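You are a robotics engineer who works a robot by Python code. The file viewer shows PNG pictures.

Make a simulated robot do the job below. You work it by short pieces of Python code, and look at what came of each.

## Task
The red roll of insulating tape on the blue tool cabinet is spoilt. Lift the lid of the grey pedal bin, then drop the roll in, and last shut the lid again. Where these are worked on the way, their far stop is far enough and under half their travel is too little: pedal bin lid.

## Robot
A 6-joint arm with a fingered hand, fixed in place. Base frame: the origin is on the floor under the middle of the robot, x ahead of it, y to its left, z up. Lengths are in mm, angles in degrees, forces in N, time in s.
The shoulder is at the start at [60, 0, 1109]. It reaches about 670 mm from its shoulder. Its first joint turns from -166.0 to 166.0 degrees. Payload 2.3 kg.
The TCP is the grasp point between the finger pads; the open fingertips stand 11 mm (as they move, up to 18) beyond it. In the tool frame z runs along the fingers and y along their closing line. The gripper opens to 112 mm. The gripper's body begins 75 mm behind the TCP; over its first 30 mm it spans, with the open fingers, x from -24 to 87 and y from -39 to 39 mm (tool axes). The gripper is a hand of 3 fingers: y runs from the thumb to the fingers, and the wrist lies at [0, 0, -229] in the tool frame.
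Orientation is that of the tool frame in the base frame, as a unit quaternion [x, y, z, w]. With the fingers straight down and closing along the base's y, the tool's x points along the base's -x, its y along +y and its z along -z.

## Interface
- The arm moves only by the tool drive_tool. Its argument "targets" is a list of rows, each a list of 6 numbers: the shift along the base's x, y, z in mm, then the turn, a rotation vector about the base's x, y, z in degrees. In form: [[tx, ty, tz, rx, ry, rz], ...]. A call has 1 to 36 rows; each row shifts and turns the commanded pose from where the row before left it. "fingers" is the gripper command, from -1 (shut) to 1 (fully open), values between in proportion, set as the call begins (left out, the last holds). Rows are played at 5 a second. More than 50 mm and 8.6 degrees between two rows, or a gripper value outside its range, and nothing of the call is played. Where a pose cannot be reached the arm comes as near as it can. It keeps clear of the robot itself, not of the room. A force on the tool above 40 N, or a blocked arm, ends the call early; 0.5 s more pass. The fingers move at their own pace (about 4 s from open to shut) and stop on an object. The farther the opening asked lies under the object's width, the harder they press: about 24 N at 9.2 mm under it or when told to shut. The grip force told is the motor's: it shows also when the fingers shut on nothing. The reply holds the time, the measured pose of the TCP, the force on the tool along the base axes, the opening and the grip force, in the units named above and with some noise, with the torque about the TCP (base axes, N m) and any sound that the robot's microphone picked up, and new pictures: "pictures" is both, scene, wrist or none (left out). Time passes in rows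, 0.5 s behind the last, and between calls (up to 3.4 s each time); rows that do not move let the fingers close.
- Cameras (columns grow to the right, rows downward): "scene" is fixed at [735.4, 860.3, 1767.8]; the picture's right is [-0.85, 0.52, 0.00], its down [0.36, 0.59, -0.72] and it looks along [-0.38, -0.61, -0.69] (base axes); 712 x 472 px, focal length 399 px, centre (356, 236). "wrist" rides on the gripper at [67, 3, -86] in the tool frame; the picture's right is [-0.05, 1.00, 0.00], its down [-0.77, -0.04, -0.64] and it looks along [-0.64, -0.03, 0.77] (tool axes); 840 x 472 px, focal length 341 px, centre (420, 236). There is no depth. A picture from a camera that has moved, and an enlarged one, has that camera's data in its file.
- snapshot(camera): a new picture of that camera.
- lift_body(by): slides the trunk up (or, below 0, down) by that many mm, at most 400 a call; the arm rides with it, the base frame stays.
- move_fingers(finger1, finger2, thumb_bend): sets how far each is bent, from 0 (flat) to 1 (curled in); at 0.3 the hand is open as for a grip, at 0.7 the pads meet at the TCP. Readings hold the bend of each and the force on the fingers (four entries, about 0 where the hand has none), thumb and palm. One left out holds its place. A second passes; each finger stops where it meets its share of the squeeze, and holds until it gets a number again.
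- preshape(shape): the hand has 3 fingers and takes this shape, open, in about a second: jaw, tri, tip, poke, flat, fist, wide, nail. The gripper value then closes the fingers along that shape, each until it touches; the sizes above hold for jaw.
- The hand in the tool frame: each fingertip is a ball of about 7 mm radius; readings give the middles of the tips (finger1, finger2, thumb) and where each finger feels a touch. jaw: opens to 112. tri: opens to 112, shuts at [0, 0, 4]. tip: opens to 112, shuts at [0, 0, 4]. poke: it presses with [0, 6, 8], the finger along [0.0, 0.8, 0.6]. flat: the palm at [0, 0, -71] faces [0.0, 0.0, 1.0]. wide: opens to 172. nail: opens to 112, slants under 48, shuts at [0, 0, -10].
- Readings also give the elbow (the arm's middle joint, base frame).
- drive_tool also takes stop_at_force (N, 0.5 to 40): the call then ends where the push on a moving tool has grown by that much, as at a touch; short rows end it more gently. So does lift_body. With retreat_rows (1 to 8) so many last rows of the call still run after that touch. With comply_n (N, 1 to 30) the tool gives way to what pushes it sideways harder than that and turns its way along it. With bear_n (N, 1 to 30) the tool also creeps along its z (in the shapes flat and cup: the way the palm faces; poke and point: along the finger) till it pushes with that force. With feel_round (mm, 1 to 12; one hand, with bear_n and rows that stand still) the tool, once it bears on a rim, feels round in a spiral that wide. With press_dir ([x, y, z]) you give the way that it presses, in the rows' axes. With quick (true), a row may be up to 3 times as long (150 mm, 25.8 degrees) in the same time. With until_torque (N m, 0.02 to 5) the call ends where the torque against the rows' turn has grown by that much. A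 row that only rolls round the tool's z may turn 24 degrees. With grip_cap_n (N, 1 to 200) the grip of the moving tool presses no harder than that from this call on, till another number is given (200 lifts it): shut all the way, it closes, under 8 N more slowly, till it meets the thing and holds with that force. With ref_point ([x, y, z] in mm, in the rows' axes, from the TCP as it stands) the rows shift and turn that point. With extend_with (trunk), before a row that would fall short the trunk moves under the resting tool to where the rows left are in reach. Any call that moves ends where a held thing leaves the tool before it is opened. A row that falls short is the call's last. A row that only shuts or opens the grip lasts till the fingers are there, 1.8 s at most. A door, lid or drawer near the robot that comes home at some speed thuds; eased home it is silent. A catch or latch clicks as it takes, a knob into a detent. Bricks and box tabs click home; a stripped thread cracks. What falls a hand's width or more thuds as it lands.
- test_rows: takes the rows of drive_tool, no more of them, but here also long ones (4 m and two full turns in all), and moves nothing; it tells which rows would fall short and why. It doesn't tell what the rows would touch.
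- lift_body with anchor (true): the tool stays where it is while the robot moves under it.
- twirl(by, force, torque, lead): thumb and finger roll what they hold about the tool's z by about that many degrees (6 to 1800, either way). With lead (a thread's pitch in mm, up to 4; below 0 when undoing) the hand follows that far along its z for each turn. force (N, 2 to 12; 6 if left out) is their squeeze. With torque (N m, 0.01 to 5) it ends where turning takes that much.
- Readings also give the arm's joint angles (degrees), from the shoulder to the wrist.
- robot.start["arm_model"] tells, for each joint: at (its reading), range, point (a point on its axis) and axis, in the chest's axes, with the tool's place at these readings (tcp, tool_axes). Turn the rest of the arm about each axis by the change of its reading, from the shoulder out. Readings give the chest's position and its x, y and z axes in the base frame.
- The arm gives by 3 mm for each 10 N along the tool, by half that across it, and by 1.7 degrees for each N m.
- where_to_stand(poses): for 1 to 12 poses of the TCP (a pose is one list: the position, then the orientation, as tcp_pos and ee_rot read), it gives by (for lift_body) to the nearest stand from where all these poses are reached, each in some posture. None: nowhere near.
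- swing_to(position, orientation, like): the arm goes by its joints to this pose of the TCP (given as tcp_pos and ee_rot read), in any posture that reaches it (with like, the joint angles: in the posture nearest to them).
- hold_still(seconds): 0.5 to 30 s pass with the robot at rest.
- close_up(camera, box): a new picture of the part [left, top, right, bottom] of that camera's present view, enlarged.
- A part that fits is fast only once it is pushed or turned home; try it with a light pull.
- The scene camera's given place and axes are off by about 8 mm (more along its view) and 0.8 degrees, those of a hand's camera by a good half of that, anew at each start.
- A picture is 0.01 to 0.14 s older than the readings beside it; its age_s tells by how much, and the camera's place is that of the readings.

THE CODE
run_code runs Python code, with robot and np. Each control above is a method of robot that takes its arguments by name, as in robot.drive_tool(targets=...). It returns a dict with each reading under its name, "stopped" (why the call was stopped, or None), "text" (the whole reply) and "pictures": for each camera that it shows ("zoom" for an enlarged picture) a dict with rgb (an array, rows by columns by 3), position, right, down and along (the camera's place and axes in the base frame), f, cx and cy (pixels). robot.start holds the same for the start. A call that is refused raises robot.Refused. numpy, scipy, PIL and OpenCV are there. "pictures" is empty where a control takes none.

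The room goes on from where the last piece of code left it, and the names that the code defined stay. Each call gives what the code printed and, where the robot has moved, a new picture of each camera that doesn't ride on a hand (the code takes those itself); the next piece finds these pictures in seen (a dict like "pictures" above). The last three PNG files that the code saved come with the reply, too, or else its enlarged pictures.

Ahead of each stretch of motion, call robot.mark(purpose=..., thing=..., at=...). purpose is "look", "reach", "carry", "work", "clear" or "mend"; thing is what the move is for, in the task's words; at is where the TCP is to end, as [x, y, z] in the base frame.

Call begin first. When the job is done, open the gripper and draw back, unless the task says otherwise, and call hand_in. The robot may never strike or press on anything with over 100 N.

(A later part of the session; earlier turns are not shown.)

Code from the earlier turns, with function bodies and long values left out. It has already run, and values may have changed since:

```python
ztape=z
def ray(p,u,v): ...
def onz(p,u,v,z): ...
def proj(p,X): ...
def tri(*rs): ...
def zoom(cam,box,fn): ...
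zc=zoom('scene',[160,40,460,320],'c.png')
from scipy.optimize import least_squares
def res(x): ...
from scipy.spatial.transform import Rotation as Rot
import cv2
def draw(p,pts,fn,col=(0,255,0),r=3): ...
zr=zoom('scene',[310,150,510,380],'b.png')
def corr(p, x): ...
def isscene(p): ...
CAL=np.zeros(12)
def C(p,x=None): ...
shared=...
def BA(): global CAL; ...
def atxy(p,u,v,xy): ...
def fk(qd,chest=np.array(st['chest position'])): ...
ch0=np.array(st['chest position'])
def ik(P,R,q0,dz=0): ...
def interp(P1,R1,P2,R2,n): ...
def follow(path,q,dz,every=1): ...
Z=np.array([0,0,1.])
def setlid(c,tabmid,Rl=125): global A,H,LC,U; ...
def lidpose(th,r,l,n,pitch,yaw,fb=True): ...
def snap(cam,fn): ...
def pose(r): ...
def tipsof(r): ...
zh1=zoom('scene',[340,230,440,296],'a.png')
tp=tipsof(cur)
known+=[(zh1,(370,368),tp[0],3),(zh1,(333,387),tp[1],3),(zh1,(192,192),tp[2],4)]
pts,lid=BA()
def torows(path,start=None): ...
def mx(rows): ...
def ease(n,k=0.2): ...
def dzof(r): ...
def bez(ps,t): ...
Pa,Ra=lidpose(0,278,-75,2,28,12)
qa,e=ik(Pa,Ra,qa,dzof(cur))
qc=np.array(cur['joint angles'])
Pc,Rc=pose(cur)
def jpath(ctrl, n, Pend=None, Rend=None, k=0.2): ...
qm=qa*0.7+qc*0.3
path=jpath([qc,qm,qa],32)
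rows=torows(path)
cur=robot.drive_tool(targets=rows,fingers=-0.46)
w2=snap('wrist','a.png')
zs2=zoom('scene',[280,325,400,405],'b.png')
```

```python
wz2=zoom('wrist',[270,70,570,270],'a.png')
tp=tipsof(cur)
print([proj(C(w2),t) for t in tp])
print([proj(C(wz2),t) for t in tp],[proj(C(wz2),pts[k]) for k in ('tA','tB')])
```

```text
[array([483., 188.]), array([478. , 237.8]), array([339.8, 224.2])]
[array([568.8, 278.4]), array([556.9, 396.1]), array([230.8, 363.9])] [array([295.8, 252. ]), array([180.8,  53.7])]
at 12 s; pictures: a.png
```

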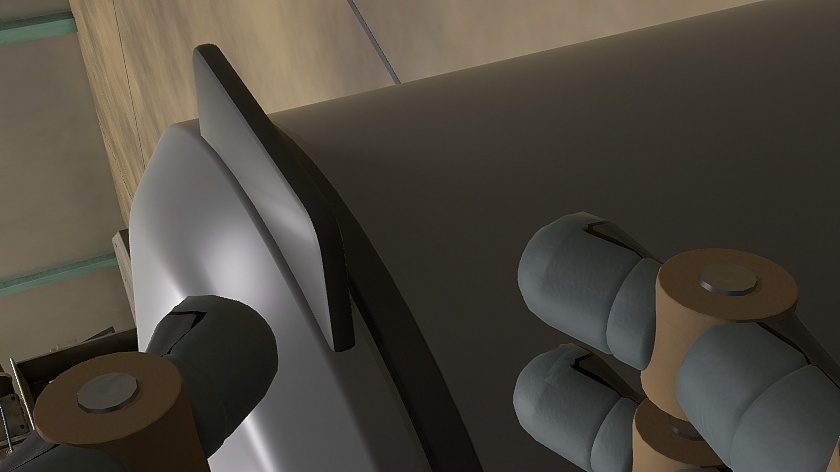

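```python
known+=[(wz2,(570,268),tp[0],6),(wz2,(558,393),tp[1],6),(wz2,(228,349),tp[2],8),(zs2,(196,196),tp[0],3),(zs2,(225,190),tp[1],3)]
shared['tA'].append((wz2,(316,226),5)); shared['tB'].append((wz2,(191,43),4))
pts,lid=BA()
setlid(lid[:3],(pts['tA']+pts['tB'])/2); print(H,U*100, (pts['tA']-LC)@U,(pts['tB']-LC)@U,(pts['hA']-LC)@U,(pts['hB']-LC)@U)
print([proj(C(wz2),t) for t in tp])
Pc,Rc=pose(cur)
def lf(X): return np.array([(X-LC)@U,(X-LC)@A,X[2]-LC[2]])
print([lf(t) for t in tp])
P1,R1=lidpose(0,267,-10,-1,28,12)
print([lf(P1+R1@np.array(t)) for t in cur['fingertips']])
def arc(th,r=266,l=-10,n=0): return lidpose(th,r,l,n,28-th*.24,12+min(th,85)*.78)
q=follow([arc(th) for th in range(0,111,10)],cur['joint angles'],dzof(cur),1)
```

```text
cal [2.39, -3.41, -1.54, -0.03, 0.49, -0.47, 3.52, -0.49, 5.14, -0.46, 0.06, -0.23] cost 12.705255112517051
lid [341.1 257.7 357.3 125.1] [0.9 1.1 2.2 0.5]
tA [451.5 158.4 357.4] [0.8 1.3 1. ]
tB [484.1 218.9 357.6] [0.8 1.4 1.1]
cabbot [ 271.2 -281.5  136.3] [2.3 5.8 9.8]
hA [214.8 287.5 362.1] [1.1 1.2 3.7]
hB [246.6 346.4 361.8] [1.3 1.3 3.3]
[231.4 317.5 357.3] [ 87.8 -47.9   0. ] 144.48444742054588 144.14790134919545 -125.21218058845886 -125.46063602017242
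[array([570.1, 270.8]), array([557.7, 390. ]), array([230.2, 356.8])]
[array([164.8, -78.8, -16.8]), array([145.9, -82.7, -16.5]), array([150.5, -61.7,  23.6])]
[array([153.2, -14.2, -22.6]), array([134.2, -18.2, -22.3]), array([138.8,   2.9,  17.8])]
[460.1 181.4 357.3] [  2.2 100.1  52.6  69.7  69.   12.2] 0.0  elbow [279.4  -7.7 638.7] wr [402.4 -12.3 464.8]
[456.6 183.4 403.5] [ 2.1 87.3 66.7 67.3 69.8 -0.1] 0.0  elbow [289.5  -7.8 689.4] wr [409.  -12.  513.1]
[446.1 189.1 448.3] [ 0.7 74.4 78.7 64.3 68.3 -8. ] 0.0  elbow [288.2  -2.3 741.1] wr [410.2  -3.7 566.4]
[428.8 198.5 490.3] [ -2.1  61.3  89.4  61.1  64.5 -11.5] 0.0  elbow [274.7   8.4 792.1] wr [403.9  13.3 622.7]
[405.5 211.2 528.3] [ -6.8  48.1  98.5  57.   58.7 -10. ] 0.0  elbow [248.9  22.9 838.9] wr [388.9  39.8 679.3]
[376.7 226.9 561.1] [-13.9  35.6 105.3  50.1  51.7  -1.6] 0.0  elbow [212.7  38.1 877.4] wr [364.5  75.8 732.7]
[343.4 245.1 587.7] [-23.9  24.9 109.   36.7  45.5  15.8] 0.0  elbow [172.7  50.3 903.7] wr [330.8 120.6 779.5]
[306.5 265.2 607.3] [-37.   18.  108.4  14.7  44.4  41.8] 0.0  elbow [139.3  60.  917.1] wr [289.  173.1 816.2]
[267.1 286.6 619.3] [-51.9  17.1 102.8  -9.3  52.7  66.4] 0.0  elbow [119.   75.7 918.7] wr [240.9 231.6 840. ]
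[226.6 308.7 623.3] [-66.4  19.3  97.7 -25.9  61.2  84.3] 0.0  elbow [101.5  95.6 914.9] wr [182.1 280.4 846.1]
[186.  330.8 619.3] [-79.9  23.7  93.6 -38.7  67.5  99.6] 0.0  elbow [ 80.8 118.  906.3] wr [115.9 316.3 836.8]
[146.7 352.3 607.3] [-91.3  32.8  84.4 -49.   77.6 108. ] 0.0  elbow [ 56.6 149.6 884.9] wr [ 51.9 351.1 815.7]
at 12 s; pictures: none, as the robot has not moved
```

```python
P1,R1=lidpose(0,267.5,-10,-1,28,12)
Pc,Rc=pose(cur)
def line(P2,R2,n,k=.3,via=None):
    P1,R1=pose(cur); rv=Rot.from_matrix(R2@R1.T).as_rotvec()
    return [(bez([P1]+(via or [])+[P2],t),Rot.from_rotvec(rv*t).as_matrix()@R1) for t in ease(n,k)]
robot.mark(purpose='reach',thing='pedal bin lid',at=P1.tolist())
cur=robot.drive_tool(targets=torows(line(P1,R1,10)),stop_at_force=4); print(cur['text'])
w3=snap('wrist','a.png'); zs3=zoom('scene',[280,325,400,405],'b.png')
print(P1,[lf(t) for t in tipsof(cur)])
```

```text
t: 15.6
tcp_pos: [462.2, 180.5, 355.9]
ee_rot: [0.848, -0.124, 0.076, -0.509]
ft_force: [0.6, 0.4, 0.9]
wrist_torque: [0.05, 0.01, -0.02]
grip_width: 30.9
grasp_force: 0.0
shape: jaw
bend: [0.59, 0.59, 0.59]
finger forces: [0.1, 0.0, 0.1, 0.0, 0.1, 0.0]
fingertips: [[10.1, 22.1, 4.4], [-9.3, 21.8, 4.3], [-0.5, -22.8, 2.9]]
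joint angles: [2.3, 100.7, 0.0, 51.6, 69.6, 69.0, 12.5]
elbow: [277.8, -10.6, 635.8]
joints allow a turn about the tool's z of: [160.0, -180.0]
trunk travel left (down, up): [-64.0, 526.0]
chest position: [-0.6, 1.5, 708.7]
chest axes: [[1.0, 0.0, 0.0001], [0.0, 1.0, -0.0012], [-0.0001, 0.0012, 1.0]]
[461.5 180.7 356.3] [array([154.5, -14.1, -22.9]), array([135.5, -18.1, -22.7]), array([140. ,   3. ,  17.4])]
at 16 s; pictures: scene, a.png, b.png
```

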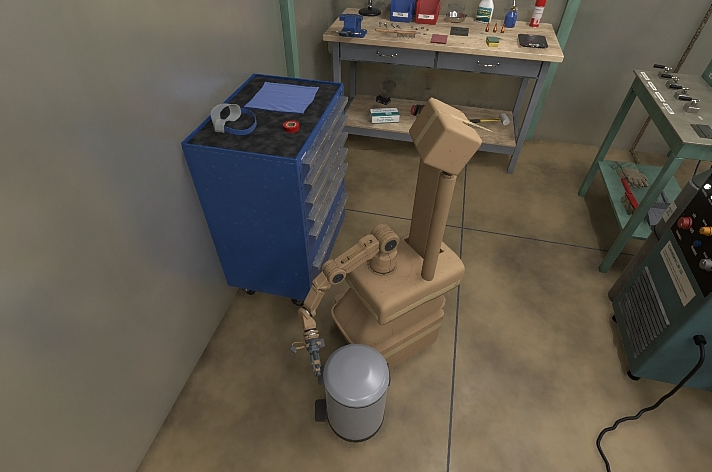

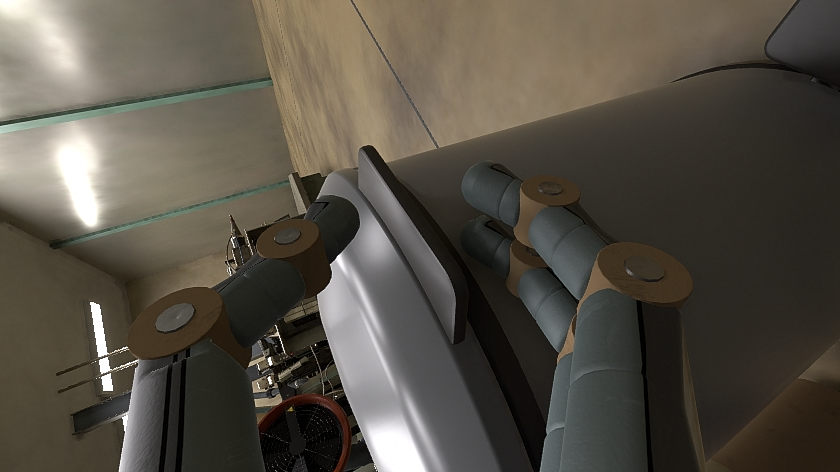

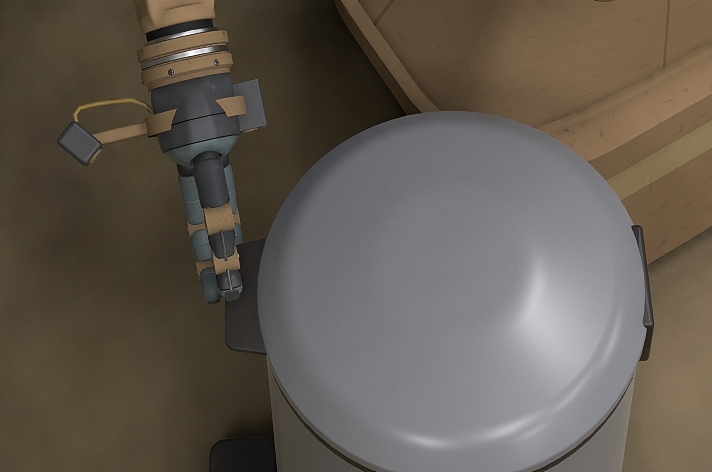

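```python
def arc(th,r=266,l=-10,n=0): return lidpose(th,r,l,n,28-th*.24,12+min(th,85)*.78)
robot.mark(purpose='work',thing='pedal bin lid',at=arc(90)[0].tolist())
path=[pose(cur)]*2+[arc(30*t) for t in ease(14,.25)]
cur=robot.drive_tool(targets=torows(path),fingers=-0.75); print(cur['text'])
w4=snap('wrist','a.png'); zs4=zoom('scene',[270,290,430,450],'b.png')
```

```text
t: 20.2
tcp_pos: [427.9, 197.7, 491.7]
ee_rot: [0.873, 0.171, 0.15, -0.433]
ft_force: [1.1, -0.2, -1.5]
wrist_torque: [-0.05, -0.02, 0.0]
grip_width: 13.6
grasp_force: 0.0
shape: jaw
bend: [0.65, 0.66, 0.65]
finger forces: [0.0, 0.9, 0.0, 0.0, 0.0, 0.0]
fingertips: [[10.0, 13.3, 4.6], [-10.0, 13.0, 4.0], [0.6, -14.6, 2.6]]
touch: [-, [-9.9, 7.5, 2.3], -]
joint angles: [-2.2, 60.9, 0.0, 90.2, 61.7, 64.2, -11.9]
elbow: [271.6, 8.8, 791.7]
joints allow a turn about the tool's z of: [180.0, -160.0]
trunk travel left (down, up): [-64.0, 526.0]
chest position: [-0.0, 0.4, 709.0]
chest axes: [[1.0, 0.0, 0.0], [0.0, 1.0, -0.0013], [0.0, 0.0013, 1.0]]
at 20 s; pictures: scene, a.png, b.png
```

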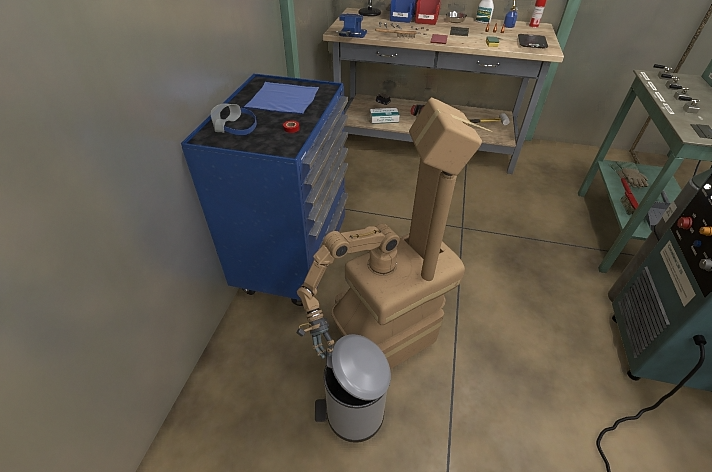

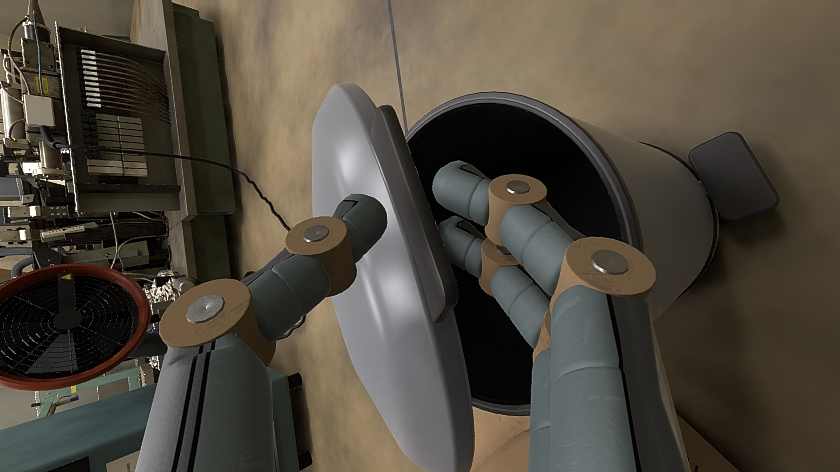

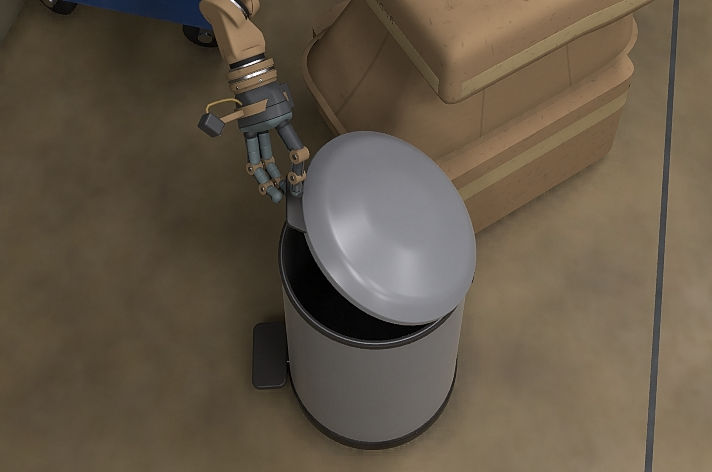

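```python
def lidpt(th,r,l,n,dh=(0,0)):
    t=np.radians(th); rr=U*np.cos(t)+Z*np.sin(t); nn=-U*np.sin(t)+Z*np.cos(t)
    return H+U*dh[0]+Z*dh[1]+rr*(r-dh[0])+A*l+nn*(n-dh[1])
def lidmodel(th,dh=(0,0)):
    P=[lidpt(th,r,l,n,dh) for r,l in [(269.3,-34.5),(269.3,34.5),(245,-34.5),(245,34.5)] for n in (0,-3.5)]
    P+=[lidpt(th,125+125*np.cos(a),125*np.sin(a),0,dh) for a in np.linspace(0,2*np.pi,40)]
    return P
wz4=zoom('wrist',[250,70,600,340],'a.png'); draw(C(wz4),lidmodel(29.7),'a.png')
draw(C(zs4),lidmodel(29.7),'b.png',r=2)
```

```text
at 20 s; pictures: a.png, b.png
```

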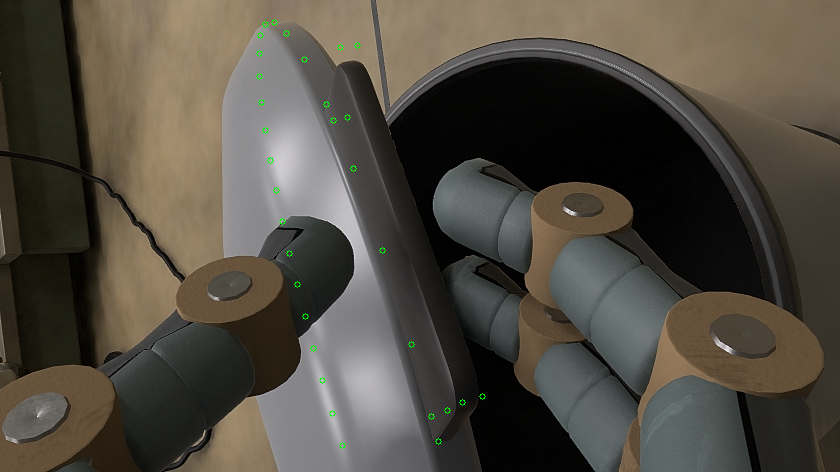

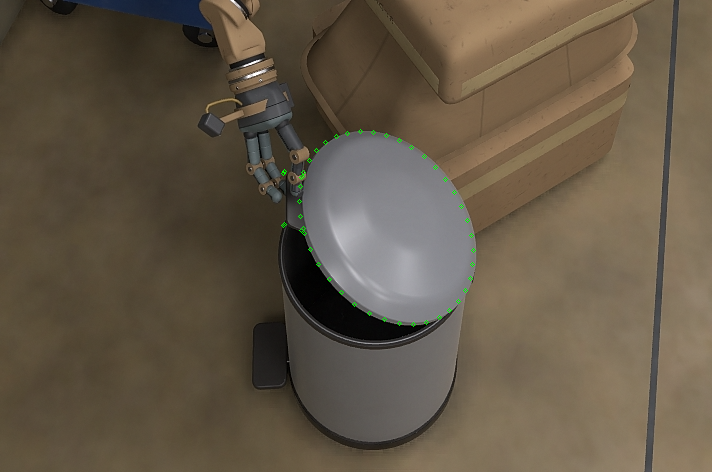

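```python
def res(x):
    dh=(0,x[1])
    return np.r_[proj(C(wz4),lidpt(x[0],269.3,34.5+x[2],0,dh))-(339,60),proj(C(wz4),lidpt(x[0],269.3,-34.5+x[2],0,dh))-(457,412),proj(C(wz4),lidpt(x[0],245.2,-34.5+x[2],0,dh))-(440,443),x[2]*3]
o=least_squares(res,[30,0,0]);print(o.x,o.fun)
DH=(0,-4)
def arc(th,r=265.5,l=-10,n=0):
    return lidpt(th,r,l,n,DH),lidpose(th,r,l,n,28-th*.24,12+min(th,85)*.78)[1]
path=[arc(30+35*t) for t in ease(16,.2)]
cur=robot.drive_tool(targets=torows(path),stop_at_force=4); print(cur['text'])
w5=snap('wrist','a.png'); zs5=zoom('scene',[270,290,430,450],'b.png')
draw(C(w5),lidmodel(64.5,DH),'a.png',r=2);draw(C(zs5),lidmodel(64.5,DH),'b.png',r=2)
```

```text
[29.9 -0.1 -2.6] [ -0.1   0.1   5.5   7.4  -8.5 -13.5  -7.8]
t: 27.2
tcp_pos: [322.0, 257.2, 596.5]
ee_rot: [0.869, 0.428, 0.14, -0.206]
ft_force: [0.5, -0.4, 0.1]
wrist_torque: [0.0, 0.02, 0.0]
grip_width: 13.8
grasp_force: 0.1
shape: jaw
bend: [0.65, 0.65, 0.65]
finger forces: [0.1, 0.4, 0.0, 0.1, 0.1, 0.0]
fingertips: [[10.0, 13.3, 4.6], [-10.0, 13.0, 4.0], [0.6, -14.6, 2.6]]
touch: [-, [-9.3, 7.7, 3.0], -]
joint angles: [-30.6, 20.8, 0.0, 110.4, 28.3, 42.5, 27.6]
elbow: [153.8, 55.6, 909.4]
joints allow a turn about the tool's z of: [140.0, -200.0]
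trunk travel left (down, up): [-64.0, 526.0]
chest position: [-0.4, 0.6, 709.0]
chest axes: [[1.0, 0.0, 0.0005], [0.0, 1.0, -0.0016], [-0.0005, 0.0016, 1.0]]
at 27 s; pictures: scene, a.png, b.png
```

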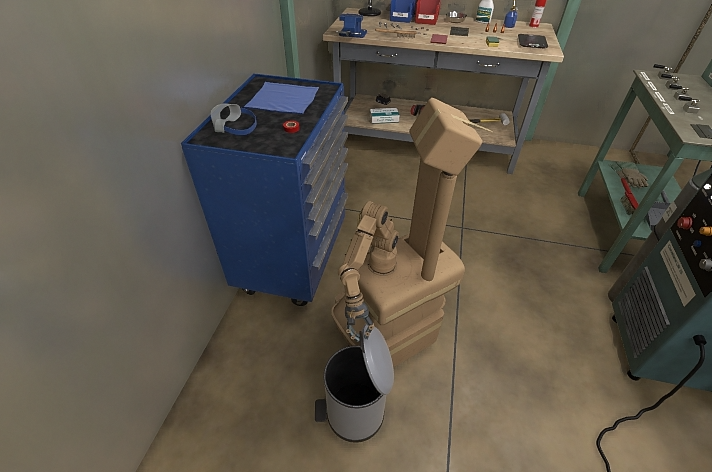

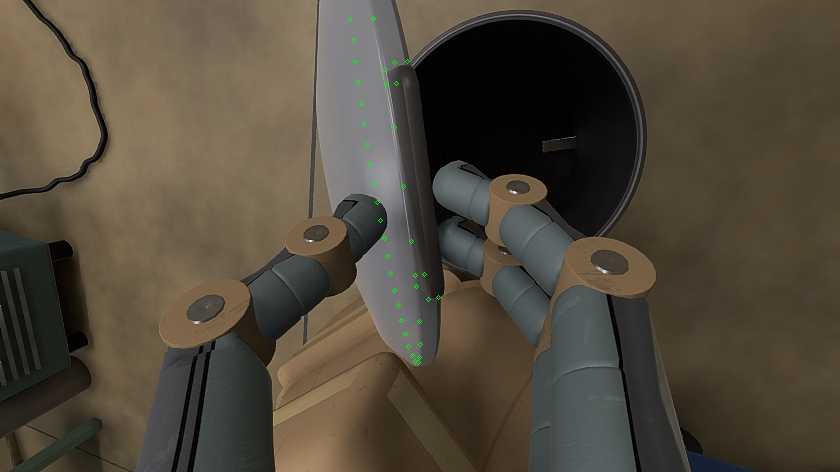

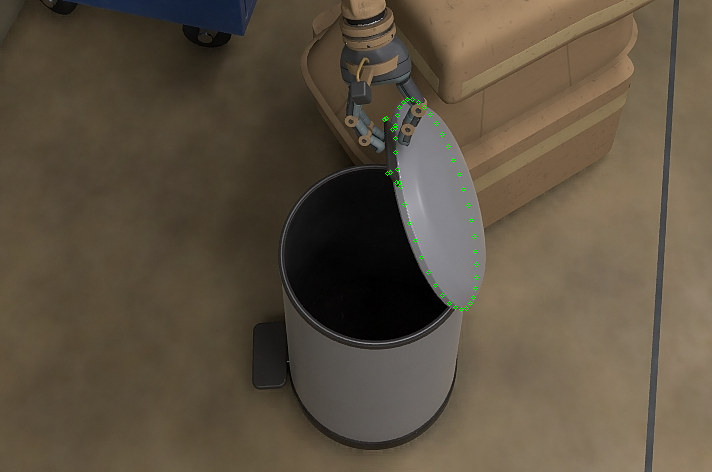

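```python
path=[arc(65+31*t) for t in ease(20,.15)]
cur=robot.drive_tool(targets=torows(path),stop_at_force=2); print(cur['text'])
def thof(r):
    d=pose(r)[0]-(H+Z*DH[1]); return np.degrees(np.arctan2(d[2],d@U))-0.86
print(thof(cur))
w6=snap('wrist','a.png'); zs6=zoom('scene',[270,290,430,450],'b.png')
draw(C(w6),lidmodel(thof(cur),DH),'a.png',r=2);draw(C(zs6),lidmodel(thof(cur),DH),'b.png',r=2)
```

```text
t: 33.6
tcp_pos: [200.2, 323.0, 615.4]
ee_rot: [0.852, 0.505, 0.131, 0.029]
ft_force: [1.6, -1.2, 0.3]
wrist_torque: [0.0, -0.05, 0.0]
grip_width: 13.9
grasp_force: 0.0
shape: jaw
bend: [0.64, 0.64, 0.65]
finger forces: [1.2, 0.9, 0.0, 0.0, 0.0, 0.1]
fingertips: [[10.2, 14.5, 4.8], [-10.5, 15.2, 4.7], [0.6, -14.6, 2.6]]
touch: [[9.4, 8.3, 3.8], [-10.0, 9.1, 3.9], -]
joint angles: [-74.8, 21.9, 0.0, 96.5, -33.1, 63.1, 95.1]
elbow: [88.2, 110.1, 910.9]
joints allow a turn about the tool's z of: [70.0, -260.0]
trunk travel left (down, up): [-64.0, 526.0]
chest position: [-0.5, 0.9, 709.0]
chest axes: [[1.0, -0.0001, 0.0007], [0.0001, 1.0, -0.0019], [-0.0007, 0.0019, 1.0]]
95.66582396637149
at 34 s; pictures: scene, a.png, b.png
```

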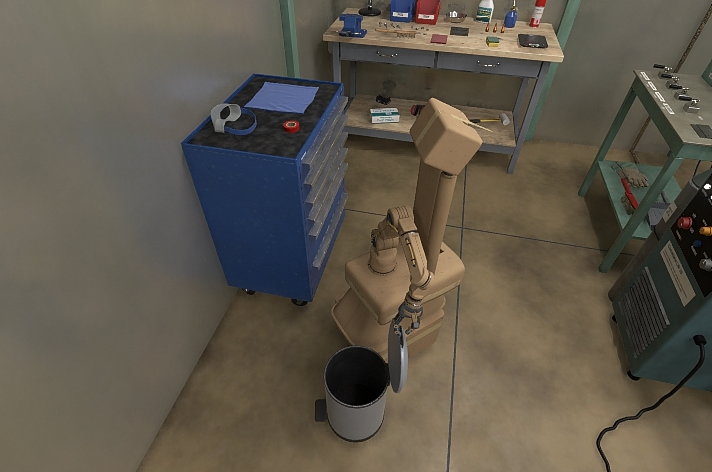

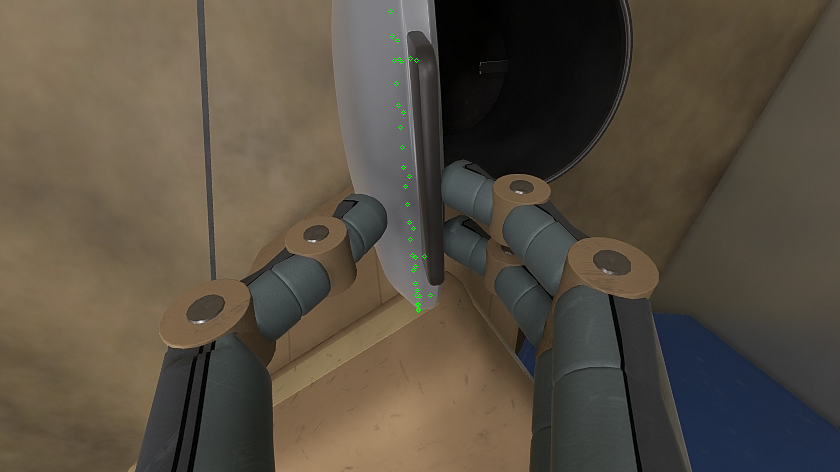

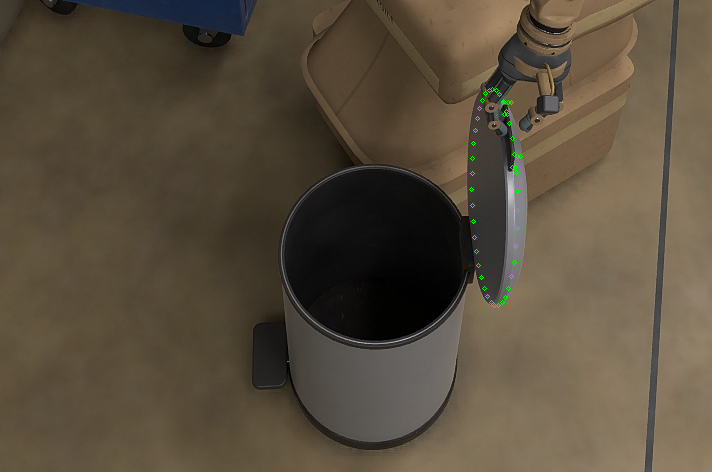

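```python
Popen,Ropen=pose(cur); qopen=np.array(cur['joint angles'])
P2=Popen+Z*45+U*2
robot.mark(purpose='clear',thing='pedal bin lid',at=P2.tolist())
cur=robot.drive_tool(targets=torows([(Popen+U*1,Ropen)]+[(Popen+U*1+(P2-Popen-U)*t,Ropen) for t in ease(7,.5)]),fingers=0.65); print(cur['text'])
w7=snap('wrist','a.png'); zs7=zoom('scene',[300,300,450,440],'b.png')
```

```text
t: 36.1
tcp_pos: [200.8, 321.7, 659.8]
ee_rot: [0.852, 0.505, 0.132, 0.029]
ft_force: [0.0, -0.2, 0.5]
wrist_torque: [0.0, -0.02, -0.03]
grip_width: 91.9
grasp_force: 0.0
shape: jaw
bend: [0.37, 0.37, 0.37]
finger forces: [0.0, 0.0, 0.0, 0.1, 0.0, 0.1]
fingertips: [[9.9, 52.9, 4.7], [-10.7, 53.1, 4.5], [-0.3, -54.0, 4.0]]
joint angles: [-74.4, 18.7, 0.0, 88.7, -35.5, 76.0, 87.0]
elbow: [88.0, 98.0, 915.5]
joints allow a turn about the tool's z of: [80.0, -260.0]
trunk travel left (down, up): [-64.0, 526.0]
chest position: [-1.0, 1.1, 708.5]
chest axes: [[1.0, 0.0, 0.001], [0.0, 1.0, -0.002], [-0.001, 0.002, 1.0]]
at 36 s; pictures: scene, a.png, b.png
```

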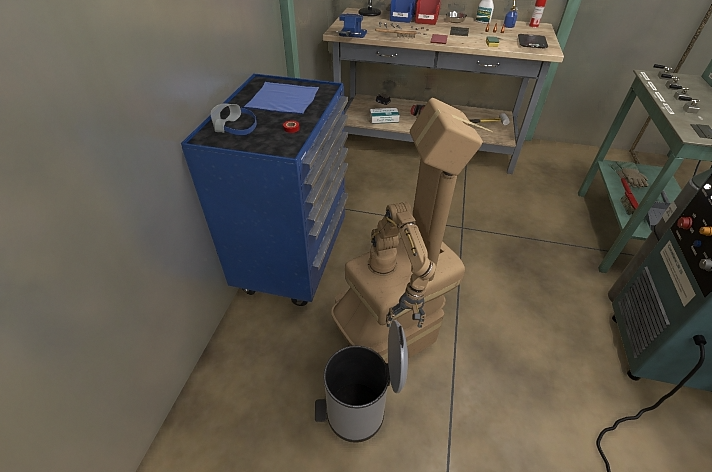

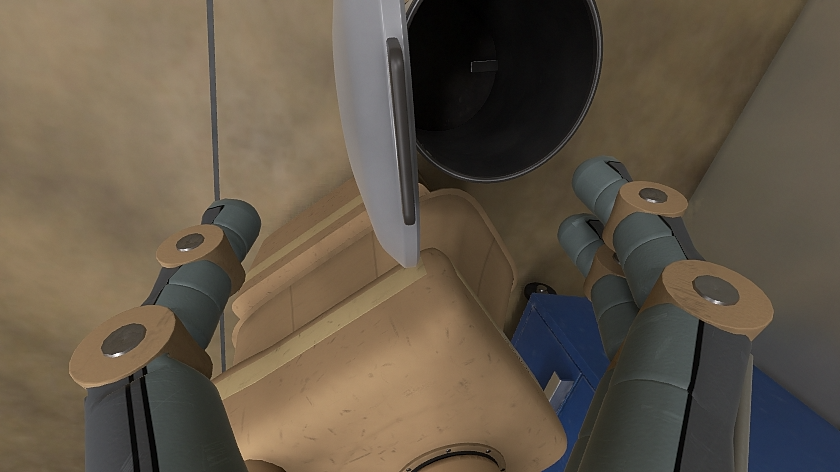

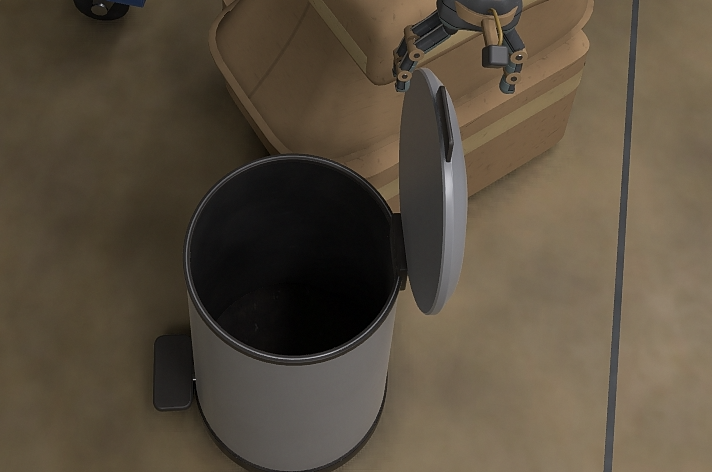

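```python
oB=tri(ray(C(w7),394,38),ray(C(w6),421,30),ray(C(zs7),450,142)); oA=tri(ray(C(w7),409,225),ray(C(w6),436,284),ray(C(zs7),443,86)); print(oA,oB,lf(oA[0]),lf(oB[0]))
ct=atxy(C(zr),126,20,pts['cabbot'][:2]);print('cab top',ct)
for z in (-15,0,15): print('tape',onz(C(ztape),365,231,ct[2]+12+z), np.linalg.norm(onz(C(ztape),303,238,ct[2]+12+z)-onz(C(ztape),428,228,ct[2]+12+z)))
T0=onz(C(ztape),365,231,ct[2]+12)
e=onz(C(ztape),366,263,T0[2]); print('height',T0[2]-atxy(C(ztape),369,297,e[:2])[2])
def leanR(P,lean):
    h=np.r_[P[:2]-[60,0],0];h/=np.linalg.norm(h); l=np.radians(lean)
    z=h*np.sin(l)-Z*np.cos(l); x=h*np.cos(l)+Z*np.sin(l)
    return np.stack([x,np.cross(z,x),z],1)
for lean in (20,22,25):
    Rg=leanR(T0,lean)
    print(lean,ik(T0-Z*5,Rg,[75,60,0,30,-35,76,87],0),ik(T0-Rg[:,2]*80,Rg,[75,60,0,30,-35,76,87],0))
```

```text
(array([194.7, 301. , 619.5]), [0.31935042704017536, 0.2888502742842081, 0.28874908436194946]) (array([228.9, 363.5, 629.9]), [1.2230526722423016, 2.9508556991694883, 3.91676966911792]) [-149.3  -32.1  262.2] [-149.1   39.2  272.7]
cab top [ 264.6 -278.8  973.7]
tape [ 174.7 -529.6  970.7] 63.9547195945131
tape [ 185.2 -503.6  985.7] 62.75656158247019
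tape [ 195.6 -477.5 1000.7] 61.55840357042696
height 18.801429662881105
20 (array([ 76. ,  71.1,   0. ,  15.6, -25. ,  85.9,  65. ]), np.float64(4.122975891093376)) (array([ 76. ,  60.2,   0. ,  15.6, -31.1, 100.8,  58.9]), np.float64(2.0807462013268867))
22 (array([ 76. ,  66.5,   0. ,  25.5, -22. ,  77.9,  68. ]), np.float64(2.6734785187825476e-11)) (array([ 76. ,  50. ,   0. ,  36.8, -24.4,  84.3,  65.6]), np.float64(1.4885556732099435e-13))
25 (array([ 76. ,  58. ,   0. ,  43.8, -16.8,  62.2,  73.2]), np.float64(2.2111407754473435e-13)) (array([ 76. ,  42.2,   0. ,  53.3, -19.3,  69.9,  70.7]), np.float64(2.882659328325094e-13))
at 36 s; pictures: none, as the robot has not moved
```

```python
robot.mark(purpose='reach',thing='red roll of insulating tape',at=(T0-Z*5).tolist())
cur=robot.lift_body(by=400); print(cur['stopped'],cur['tcp_pos'],cur['joint angles'])
Rg=leanR(T0,23); Ppre=T0-Rg[:,2]*85
qc=np.array(cur['joint angles']); qp,e=ik(Ppre,Rg,[75,50,0,40,-25,76,67],dzof(cur))
path=jpath([qc,qp],32,k=.25)
for p,r_ in path[::4]+path[-1:]: print(p)
rows=torows(path);print(mx(rows)); t=robot.test_rows(targets=rows)['text'];print(t)
if cur['stopped'] is None and t.startswith('every row') and min(p[2] for p,_ in path)>1040 and mx(rows)[1]<50 and mx(rows)[2]<8.6:
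    cur=robot.drive_tool(targets=rows); print(cur['text'])
    w8=snap('wrist','a.png'); zs8=zoom('scene',[240,70,360,150],'b.png')
```

```text
None [200.2, 322.9, 1058.7] [-74.4, 18.6, 0.0, 88.9, -35.5, 75.9, 87.1]
[ 207.8  321.  1058.8]
[ 280.7  292.3 1059.9]
[ 392.8  200.4 1061.4]
[ 465.8   61.4 1062.4]
[ 479.7  -98.8 1063.1]
[ 431.2 -255.3 1063.5]
[ 327.1 -385.  1063.7]
[ 217.1 -455.3 1063.9]
[ 177.2 -471.4 1063.9]
(32, np.float64(42.00398180192509), np.float64(5.616904606352414))
every row is in reach
fingertips at the last pose, as now bent (base frame): [[130.0, -496.0, 1066.0], [125.0, -478.0, 1058.0], [231.0, -461.0, 1062.0]]
t: 48.9
tcp_pos: [179.6, -472.2, 1065.1]
ee_rot: [0.772, -0.603, 0.159, 0.122]
ft_force: [0.5, -0.7, 0.6]
wrist_torque: [-0.03, -0.01, 0.0]
grip_width: 91.9
grasp_force: 0.0
shape: jaw
bend: [0.37, 0.37, 0.37]
finger forces: [0.0, 0.0, 0.0, 0.0, 0.0, 0.0]
fingertips: [[9.9, 52.9, 4.7], [-10.7, 53.1, 4.5], [-0.3, -54.0, 4.0]]
joint angles: [75.7, 46.5, 0.0, 42.9, -22.8, 79.9, 67.5]
elbow: [104.8, -181.8, 1244.4]
joints allow a turn about the tool's z of: [100.0, -240.0]
trunk travel left (down, up): [-464.0, 126.0]
chest position: [-0.7, -0.0, 1109.0]
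chest axes: [[1.0, 0.0, 0.0009], [0.0, 1.0, 0.0001], [-0.0009, -0.0001, 1.0]]
at 49 s; pictures: scene, a.png, b.png
```

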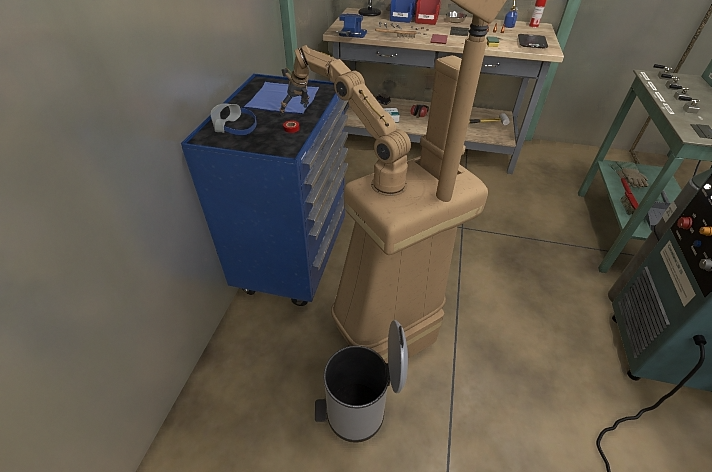

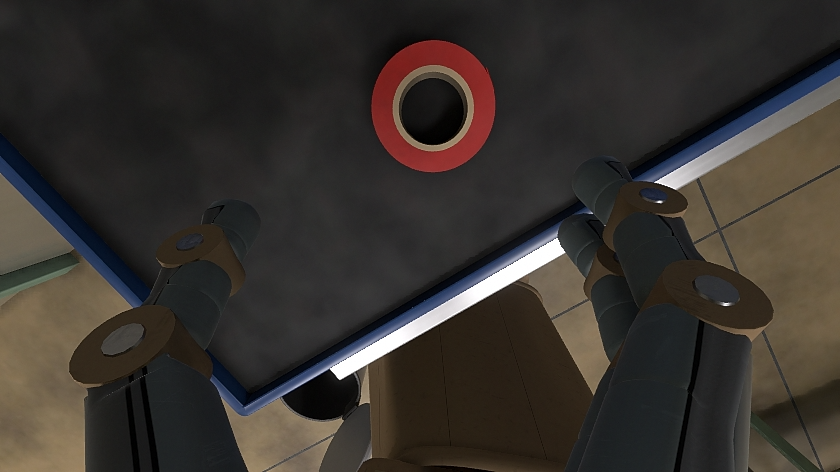

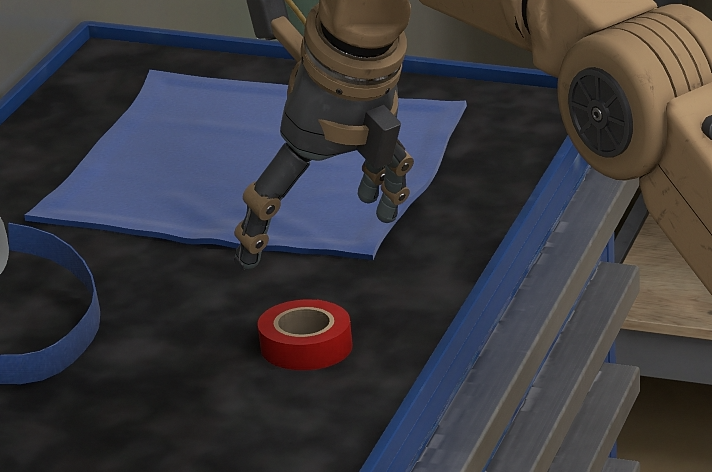

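```python
tp=tipsof(cur); print([proj(C(zs8),t) for t in tp])
print(tri(ray(C(w8),433.5,108.5),ray(C(ztape),365,231)))
CALbin=CAL.copy()
known+=[(zs8,(369,194),tp[0],2),(zs8,(387,213),tp[1],2),(zs8,(249,259),tp[2],2)]
shared['tape']=[(w8,(433.5,109.5),1.5),(ztape,(365,231),2)]
_p,_l=BA(); T1=_p['tape']
print([proj(C(zs8),t) for t in tp])
e=[onz(C(w8),*u,T1[2]) for u in [(372,106),(495,106),(434,40),(433,172)]];print(e,np.linalg.norm(e[0]-e[1]),np.linalg.norm(e[2]-e[3]),np.mean(e,0))
print(np.linalg.norm(onz(C(ztape),303,238,T1[2])-onz(C(ztape),428,228,T1[2])))
```

```text
[array([372.1, 195.8]), array([392.1, 216.7]), array([252.6, 259. ])]
(array([ 180.3, -511.5,  980.7]), [1.5640887771019996, 1.564088777101992])
cal [0.47, -5.85, 0.47, -0.14, 0.6, -0.33, 3.49, -0.54, 5.15, -0.47, 0.03, -0.2] cost 14.224850418461804
lid [341.3 257.5 357.2 125.1] [0.9 1.1 2.1 0.5]
tA [451.6 158.2 357.5] [0.8 1.2 1. ]
tB [484.2 218.6 357.7] [0.8 1.3 1. ]
cabbot [ 270.8 -281.1  136.7] [2.2 5.7 9.4]
hA [215.  287.6 361.2] [1.1 1.2 3.6]
hB [246.9 346.5 361.2] [1.2 1.3 3.2]
tape [ 179.1 -510.5  979.7] [0.8 0.9 1.5]
[array([368. , 193.9]), array([388.1, 214.8]), array([248.4, 257.6])]
[array([ 210.5, -505.6,  979.7]), array([ 148.2, -518.6,  979.7]), array([ 185.6, -541.8,  979.7]), array([ 172.2, -479.1,  979.7])] 63.616148150075865 64.15187147666161 [ 179.1 -511.3  979.7]
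63.039451412427745
at 49 s; pictures: none, as the robot has not moved
```

```python
T1=np.array([179.2,-511,980.])
Rg=leanR(T1,24.5); Pg=T1-Z*6.5-Rg[:,2]*4.5
print(Pg,ik(Pg,Rg,cur['joint angles'],dzof(cur)))
rows=torows(line(Pg,Rg,14)); t=robot.test_rows(targets=rows)['text'];print(t)
if t.startswith('every row'):
    robot.mark(purpose='reach',thing='red roll of insulating tape',at=Pg.tolist())
    cur=robot.drive_tool(targets=rows,stop_at_force=3); print(cur['text']); print(tipsof(cur))
    w9=snap('wrist','a.png'); zs9=zoom('scene',[240,70,360,150],'b.png')
```

```text
[ 178.8 -509.2  977.6] (array([ 76.9,  61.5,   0. ,  38.1, -17.8,  65.5,  72.2]), np.float64(3.847587686367824e-10))
every row is in reach
fingertips at the last pose, as now bent (base frame): [[128.0, -532.0, 979.0], [124.0, -515.0, 971.0], [230.0, -499.0, 975.0]]
t: 53.3
tcp_pos: [177.6, -510.2, 978.9]
ee_rot: [0.766, -0.607, 0.165, 0.131]
ft_force: [0.2, 0.5, 0.0]
wrist_torque: [-0.02, 0.0, 0.0]
grip_width: 91.9
grasp_force: 0.1
shape: jaw
bend: [0.37, 0.37, 0.37]
finger forces: [0.0, 0.1, 0.0, 0.0, 0.1, 0.1]
fingertips: [[9.9, 52.9, 4.7], [-10.7, 53.1, 4.5], [-0.3, -54.0, 4.0]]
joint angles: [76.9, 61.7, 0.0, 37.2, -18.3, 66.5, 71.9]
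elbow: [107.0, -206.9, 1189.0]
joints allow a turn about the tool's z of: [100.0, -240.0]
trunk travel left (down, up): [-464.0, 126.0]
chest position: [-0.7, -0.3, 1109.0]
chest axes: [[1.0, 0.0, 0.0009], [0.0, 1.0, 0.0003], [-0.0009, -0.0003, 1.0]]
[array([ 128.6, -533. ,  978.7]), array([ 124.1, -514.6,  970.4]), array([ 230.5, -499.2,  975.1])]
at 53 s; pictures: scene, a.png, b.png
```

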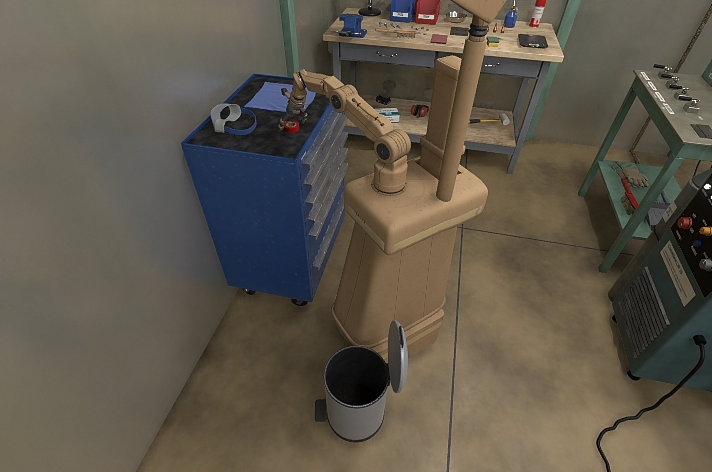

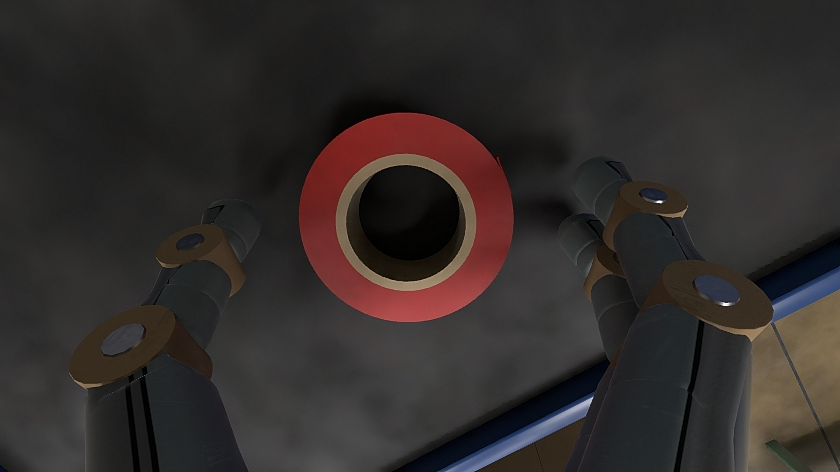

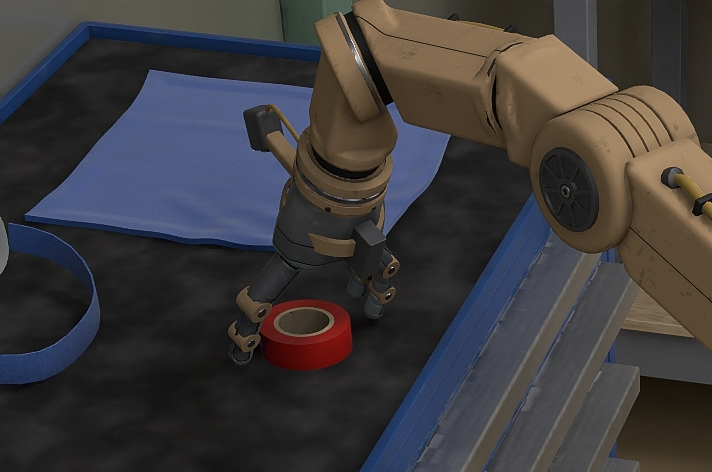

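```python
e=[onz(C(w9),*u,980) for u in [(299,217),(513,217),(407,112),(407,322)]];print(np.linalg.norm(e[0]-e[1]),np.linalg.norm(e[2]-e[3]),np.mean(e,0))
cur=robot.drive_tool(targets=[[0,0,-0.7,0,0,0]]+[[0]*6]*7,fingers=-1,grip_cap_n=10); print(cur['text']); print(tipsof(cur))
w10=snap('wrist','a.png'); zs10=zoom('scene',[255,90,335,143],'b.png')
```

```text
66.28957787014255 66.92500077735583 [ 178.8 -510.3  980. ]
t: 56.9
tcp_pos: [177.7, -510.1, 978.9]
ee_rot: [0.766, -0.608, 0.165, 0.13]
ft_force: [0.9, -0.2, 0.3]
mean force: [-0.2, -0.05, 0.11]
wrist_torque: [-0.04, 0.0, -0.01]
grip_width: 53.5
grasp_force: 9.8
shape: jaw
bend: [0.53, 0.52, 0.49]
finger forces: [4.9, 5.3, 0.0, 0.0, 9.8, 0.0]
fingertips: [[10.1, 29.3, 4.0], [-9.6, 30.9, 4.1], [0.0, -38.2, 3.0]]
touch: [[7.4, 26.7, 4.2], [-8.7, 26.8, 6.3], [-0.7, -32.1, 3.4]]
joint angles: [76.8, 61.7, 0.0, 37.2, -18.3, 66.5, 71.9]
elbow: [107.0, -206.9, 1189.0]
joints allow a turn about the tool's z of: [100.0, -240.0]
trunk travel left (down, up): [-464.0, 126.0]
chest position: [-0.7, -0.3, 1109.0]
chest axes: [[1.0, 0.0, 0.0009], [0.0, 1.0, 0.0003], [-0.0009, -0.0003, 1.0]]
[array([ 151.6, -527.3,  979.4]), array([ 146. , -510.2,  971.2]), array([ 215.2, -502.6,  976.2])]
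at 57 s; pictures: scene, a.png, b.png
```

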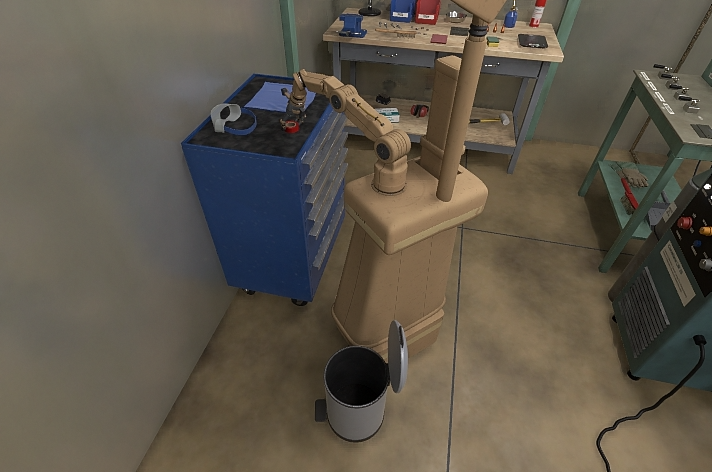

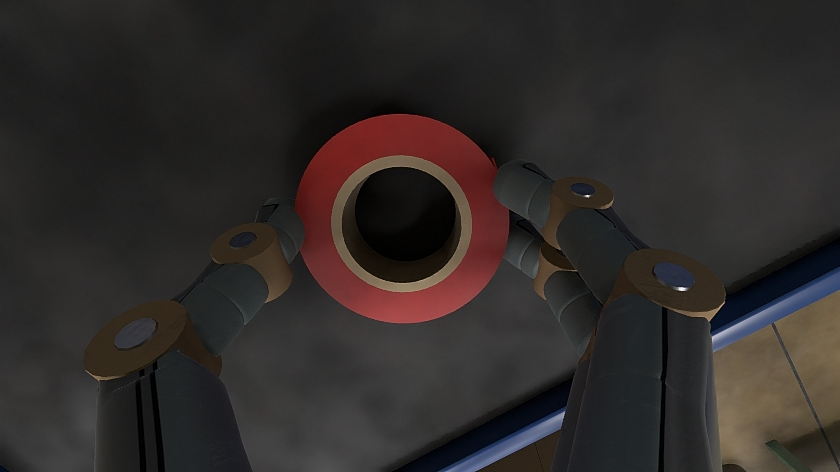

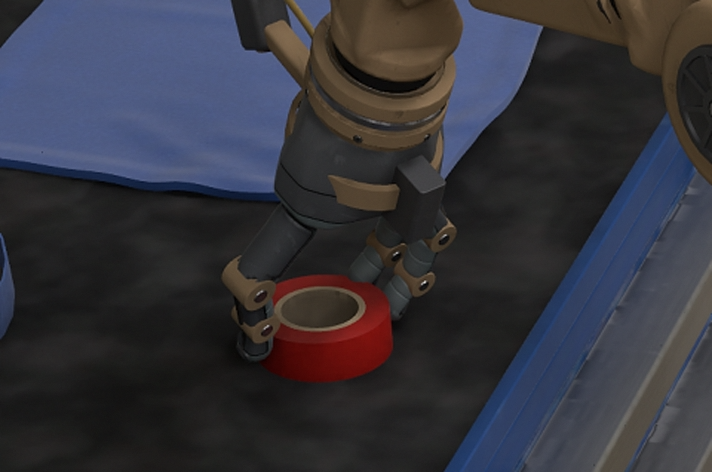

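```python
Pc,Rc=pose(cur); qc=np.array(cur['joint angles']); dz=dzof(cur)
Rd=np.stack([A,np.cross(-Z,A),-Z],1); Pd=np.r_[(LC+U*8)[:2],340]
q1,e1=ik(Pc+Z*35-Rc[:,2]*8,Rc,qc,dz)
q2,e2=ik(Pc+Z*60-Rc[:,2]*70,Rc,qc,dz)
qd,e3=ik(Pd+Z*400,Rd,[-42,85,0,50,-15,50,90],dz)
q3=q2*.6+qd*.4; q3[0]=-25; q3[1]=45
print(q1,e1,q2,e2,qd,e3)
path=jpath([qc,q2,q2,q3,qd],36,k=.25)
cabs=np.array([onz(C(zc),*p,972)[:2] for p in [(139,176),(336,203),(412,73),(262,58)]],np.float32)
for p,r_ in path: print(p,round(cv2.pointPolygonTest(cabs,(float(p[0]),float(p[1])),True)))
rows=torows(path);print(mx(rows)); t=robot.test_rows(targets=rows)['text'];print(t)
```

```text
[ 77.1  64.6   0.   19.7 -24.3  84.6  65.3] 2.6228219444071366e-09 [ 77.1  55.7   0.   15.6 -30.9 100.7  58.7] 3.656737735227458 [-41.2  80.6   0.   61.6 -11.6  44.   58.5] 3.4124103708520364e-10
[ 176.9 -509.4  989.1] 102
[ 176.2 -507.6 1004.8] 100
[ 178.4 -503.5 1025.5] 99
[ 189.8 -496.  1046.6] 102
[ 211.5 -486.  1061.5] 110
[ 239.3 -473.8 1070.9] 121
[ 271.3 -458.8 1076.8] 126
[ 306.7 -439.9 1080.1] 88
[ 341.3 -418.3 1081.2] 48
[ 374.2 -394.4 1080.6] 8
[ 405.1 -368.1 1078.8] -32
[ 433.9 -339.7 1075.8] -73
[ 460.4 -309.1 1071.9] -113
[ 484.3 -276.6 1066.9] -153
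[ 505.4 -242.4 1061.1] -192
[ 523.7 -206.7 1054.3] -231
[ 538.9 -169.8 1046.6] -268
[ 551.  -131.9 1037.9] -303
[ 559.7  -93.4 1028.1] -337
[ 565.1  -54.5 1017.3] -368
[ 567.   -15.6 1005.3] -398
[565.4  22.9 992.1] -424
[560.2  60.7 977.4] -448
[551.5  97.1 961.3] -471
[539.2 131.8 943.6] -491
[523.4 164.1 924. ] -510
[504.3 193.3 902.4] -527
[482.1 218.5 878.7] -540
[457.4 238.6 853.2] -549
[433.6 251.5 828.9] -553
[411.7 258.5 806.4] -554
[392.5 261.  786.5] -551
[376.4 260.5 769.7] -547
[363.7 258.4 756.3] -543
[354.2 255.9 746.4] -539
[348.1 253.9 740. ] -536
(36, np.float64(41.17077690609912), np.float64(5.147420662315047))
every row is in reach
fingertips at the last pose, as now bent (base frame): [[379.0, 249.0, 735.0], [370.0, 231.0, 735.0], [314.0, 272.0, 736.0]]
at 57 s; pictures: scene
```

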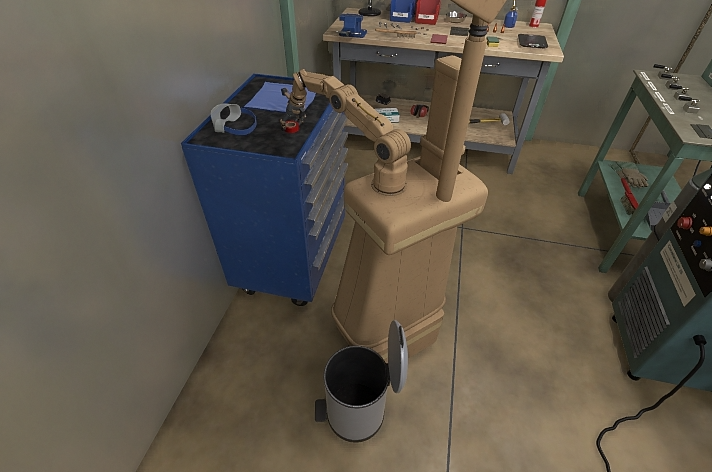

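```python
q2,e2=ik(Pc+Z*40-Rc[:,2]*100,Rc,qc,dz)
q3=np.array([-20,22,0,85,-22,65,60.])
path=jpath([qc,q2,q2,q3,qd],36,k=.3)
S=[(p,cv2.pointPolygonTest(cabs,(float(p[0]),float(p[1])),True)) for p,_ in path]
for p,d in S[::3]: print(p,round(d))
rows=torows(path);print(mx(rows)); t=robot.test_rows(targets=rows)['text'];print(t)
if t.startswith('every row') and all(p[2]>1040 for p,d in S[5:] if d>-120):
    robot.mark(purpose='carry',thing='red roll of insulating tape',at=Pd.tolist())
    cur=robot.drive_tool(targets=rows); print(cur['text'])
    w11=snap('wrist','a.png')
```

```text
[ 176.9 -508.7  988.5] 101
[ 181.7 -494.  1041.4] 94
[ 243.  -455.9 1075.2] 112
[ 332.4 -395.1 1076.9] 38
[ 412.7 -313.1 1063.8] -77
[ 471.2 -216.5 1042.1] -187
[ 504.5 -110.5 1013.2] -286
[510.8  -1.5 976.4] -369
[489.6 102.3 929.3] -440
[443.9 189.2 868.4] -498
[394.9 236.6 806.3] -528
[360.2 252.  758. ] -536
(36, np.float64(39.458138356182765), np.float64(5.423111016757776))
every row is in reach
fingertips at the last pose, as now bent (base frame): [[379.0, 248.0, 735.0], [370.0, 230.0, 735.0], [314.0, 272.0, 736.0]]
t: 65.0
tcp_pos: [348.6, 253.6, 738.5]
ee_rot: [0.86, 0.511, 0.003, 0.002]
ft_force: [0.7, -0.3, -0.3]
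wrist_torque: [0.01, -0.04, -0.02]
grip_width: 53.5
grasp_force: 10.1
shape: jaw
bend: [0.53, 0.52, 0.49]
finger forces: [5.0, 5.1, 0.0, 0.0, 9.9, 0.0]
fingertips: [[10.1, 29.3, 4.0], [-9.6, 30.9, 4.1], [0.0, -38.2, 3.0]]
touch: [[7.6, 25.6, 3.9], [-9.6, 27.1, 5.0], [-1.4, -32.7, 2.6]]
joint angles: [-41.3, 80.0, 0.0, 62.8, -11.3, 42.9, 58.9]
elbow: [232.5, 151.3, 1117.4]
joints allow a turn about the tool's z of: [110.0, -230.0]
trunk travel left (down, up): [-464.0, 126.0]
chest position: [-0.8, 2.3, 1108.1]
chest axes: [[1.0, 0.0, 0.0003], [0.0, 1.0, -0.0021], [-0.0003, 0.0021, 1.0]]
at 65 s; pictures: scene, a.png
```

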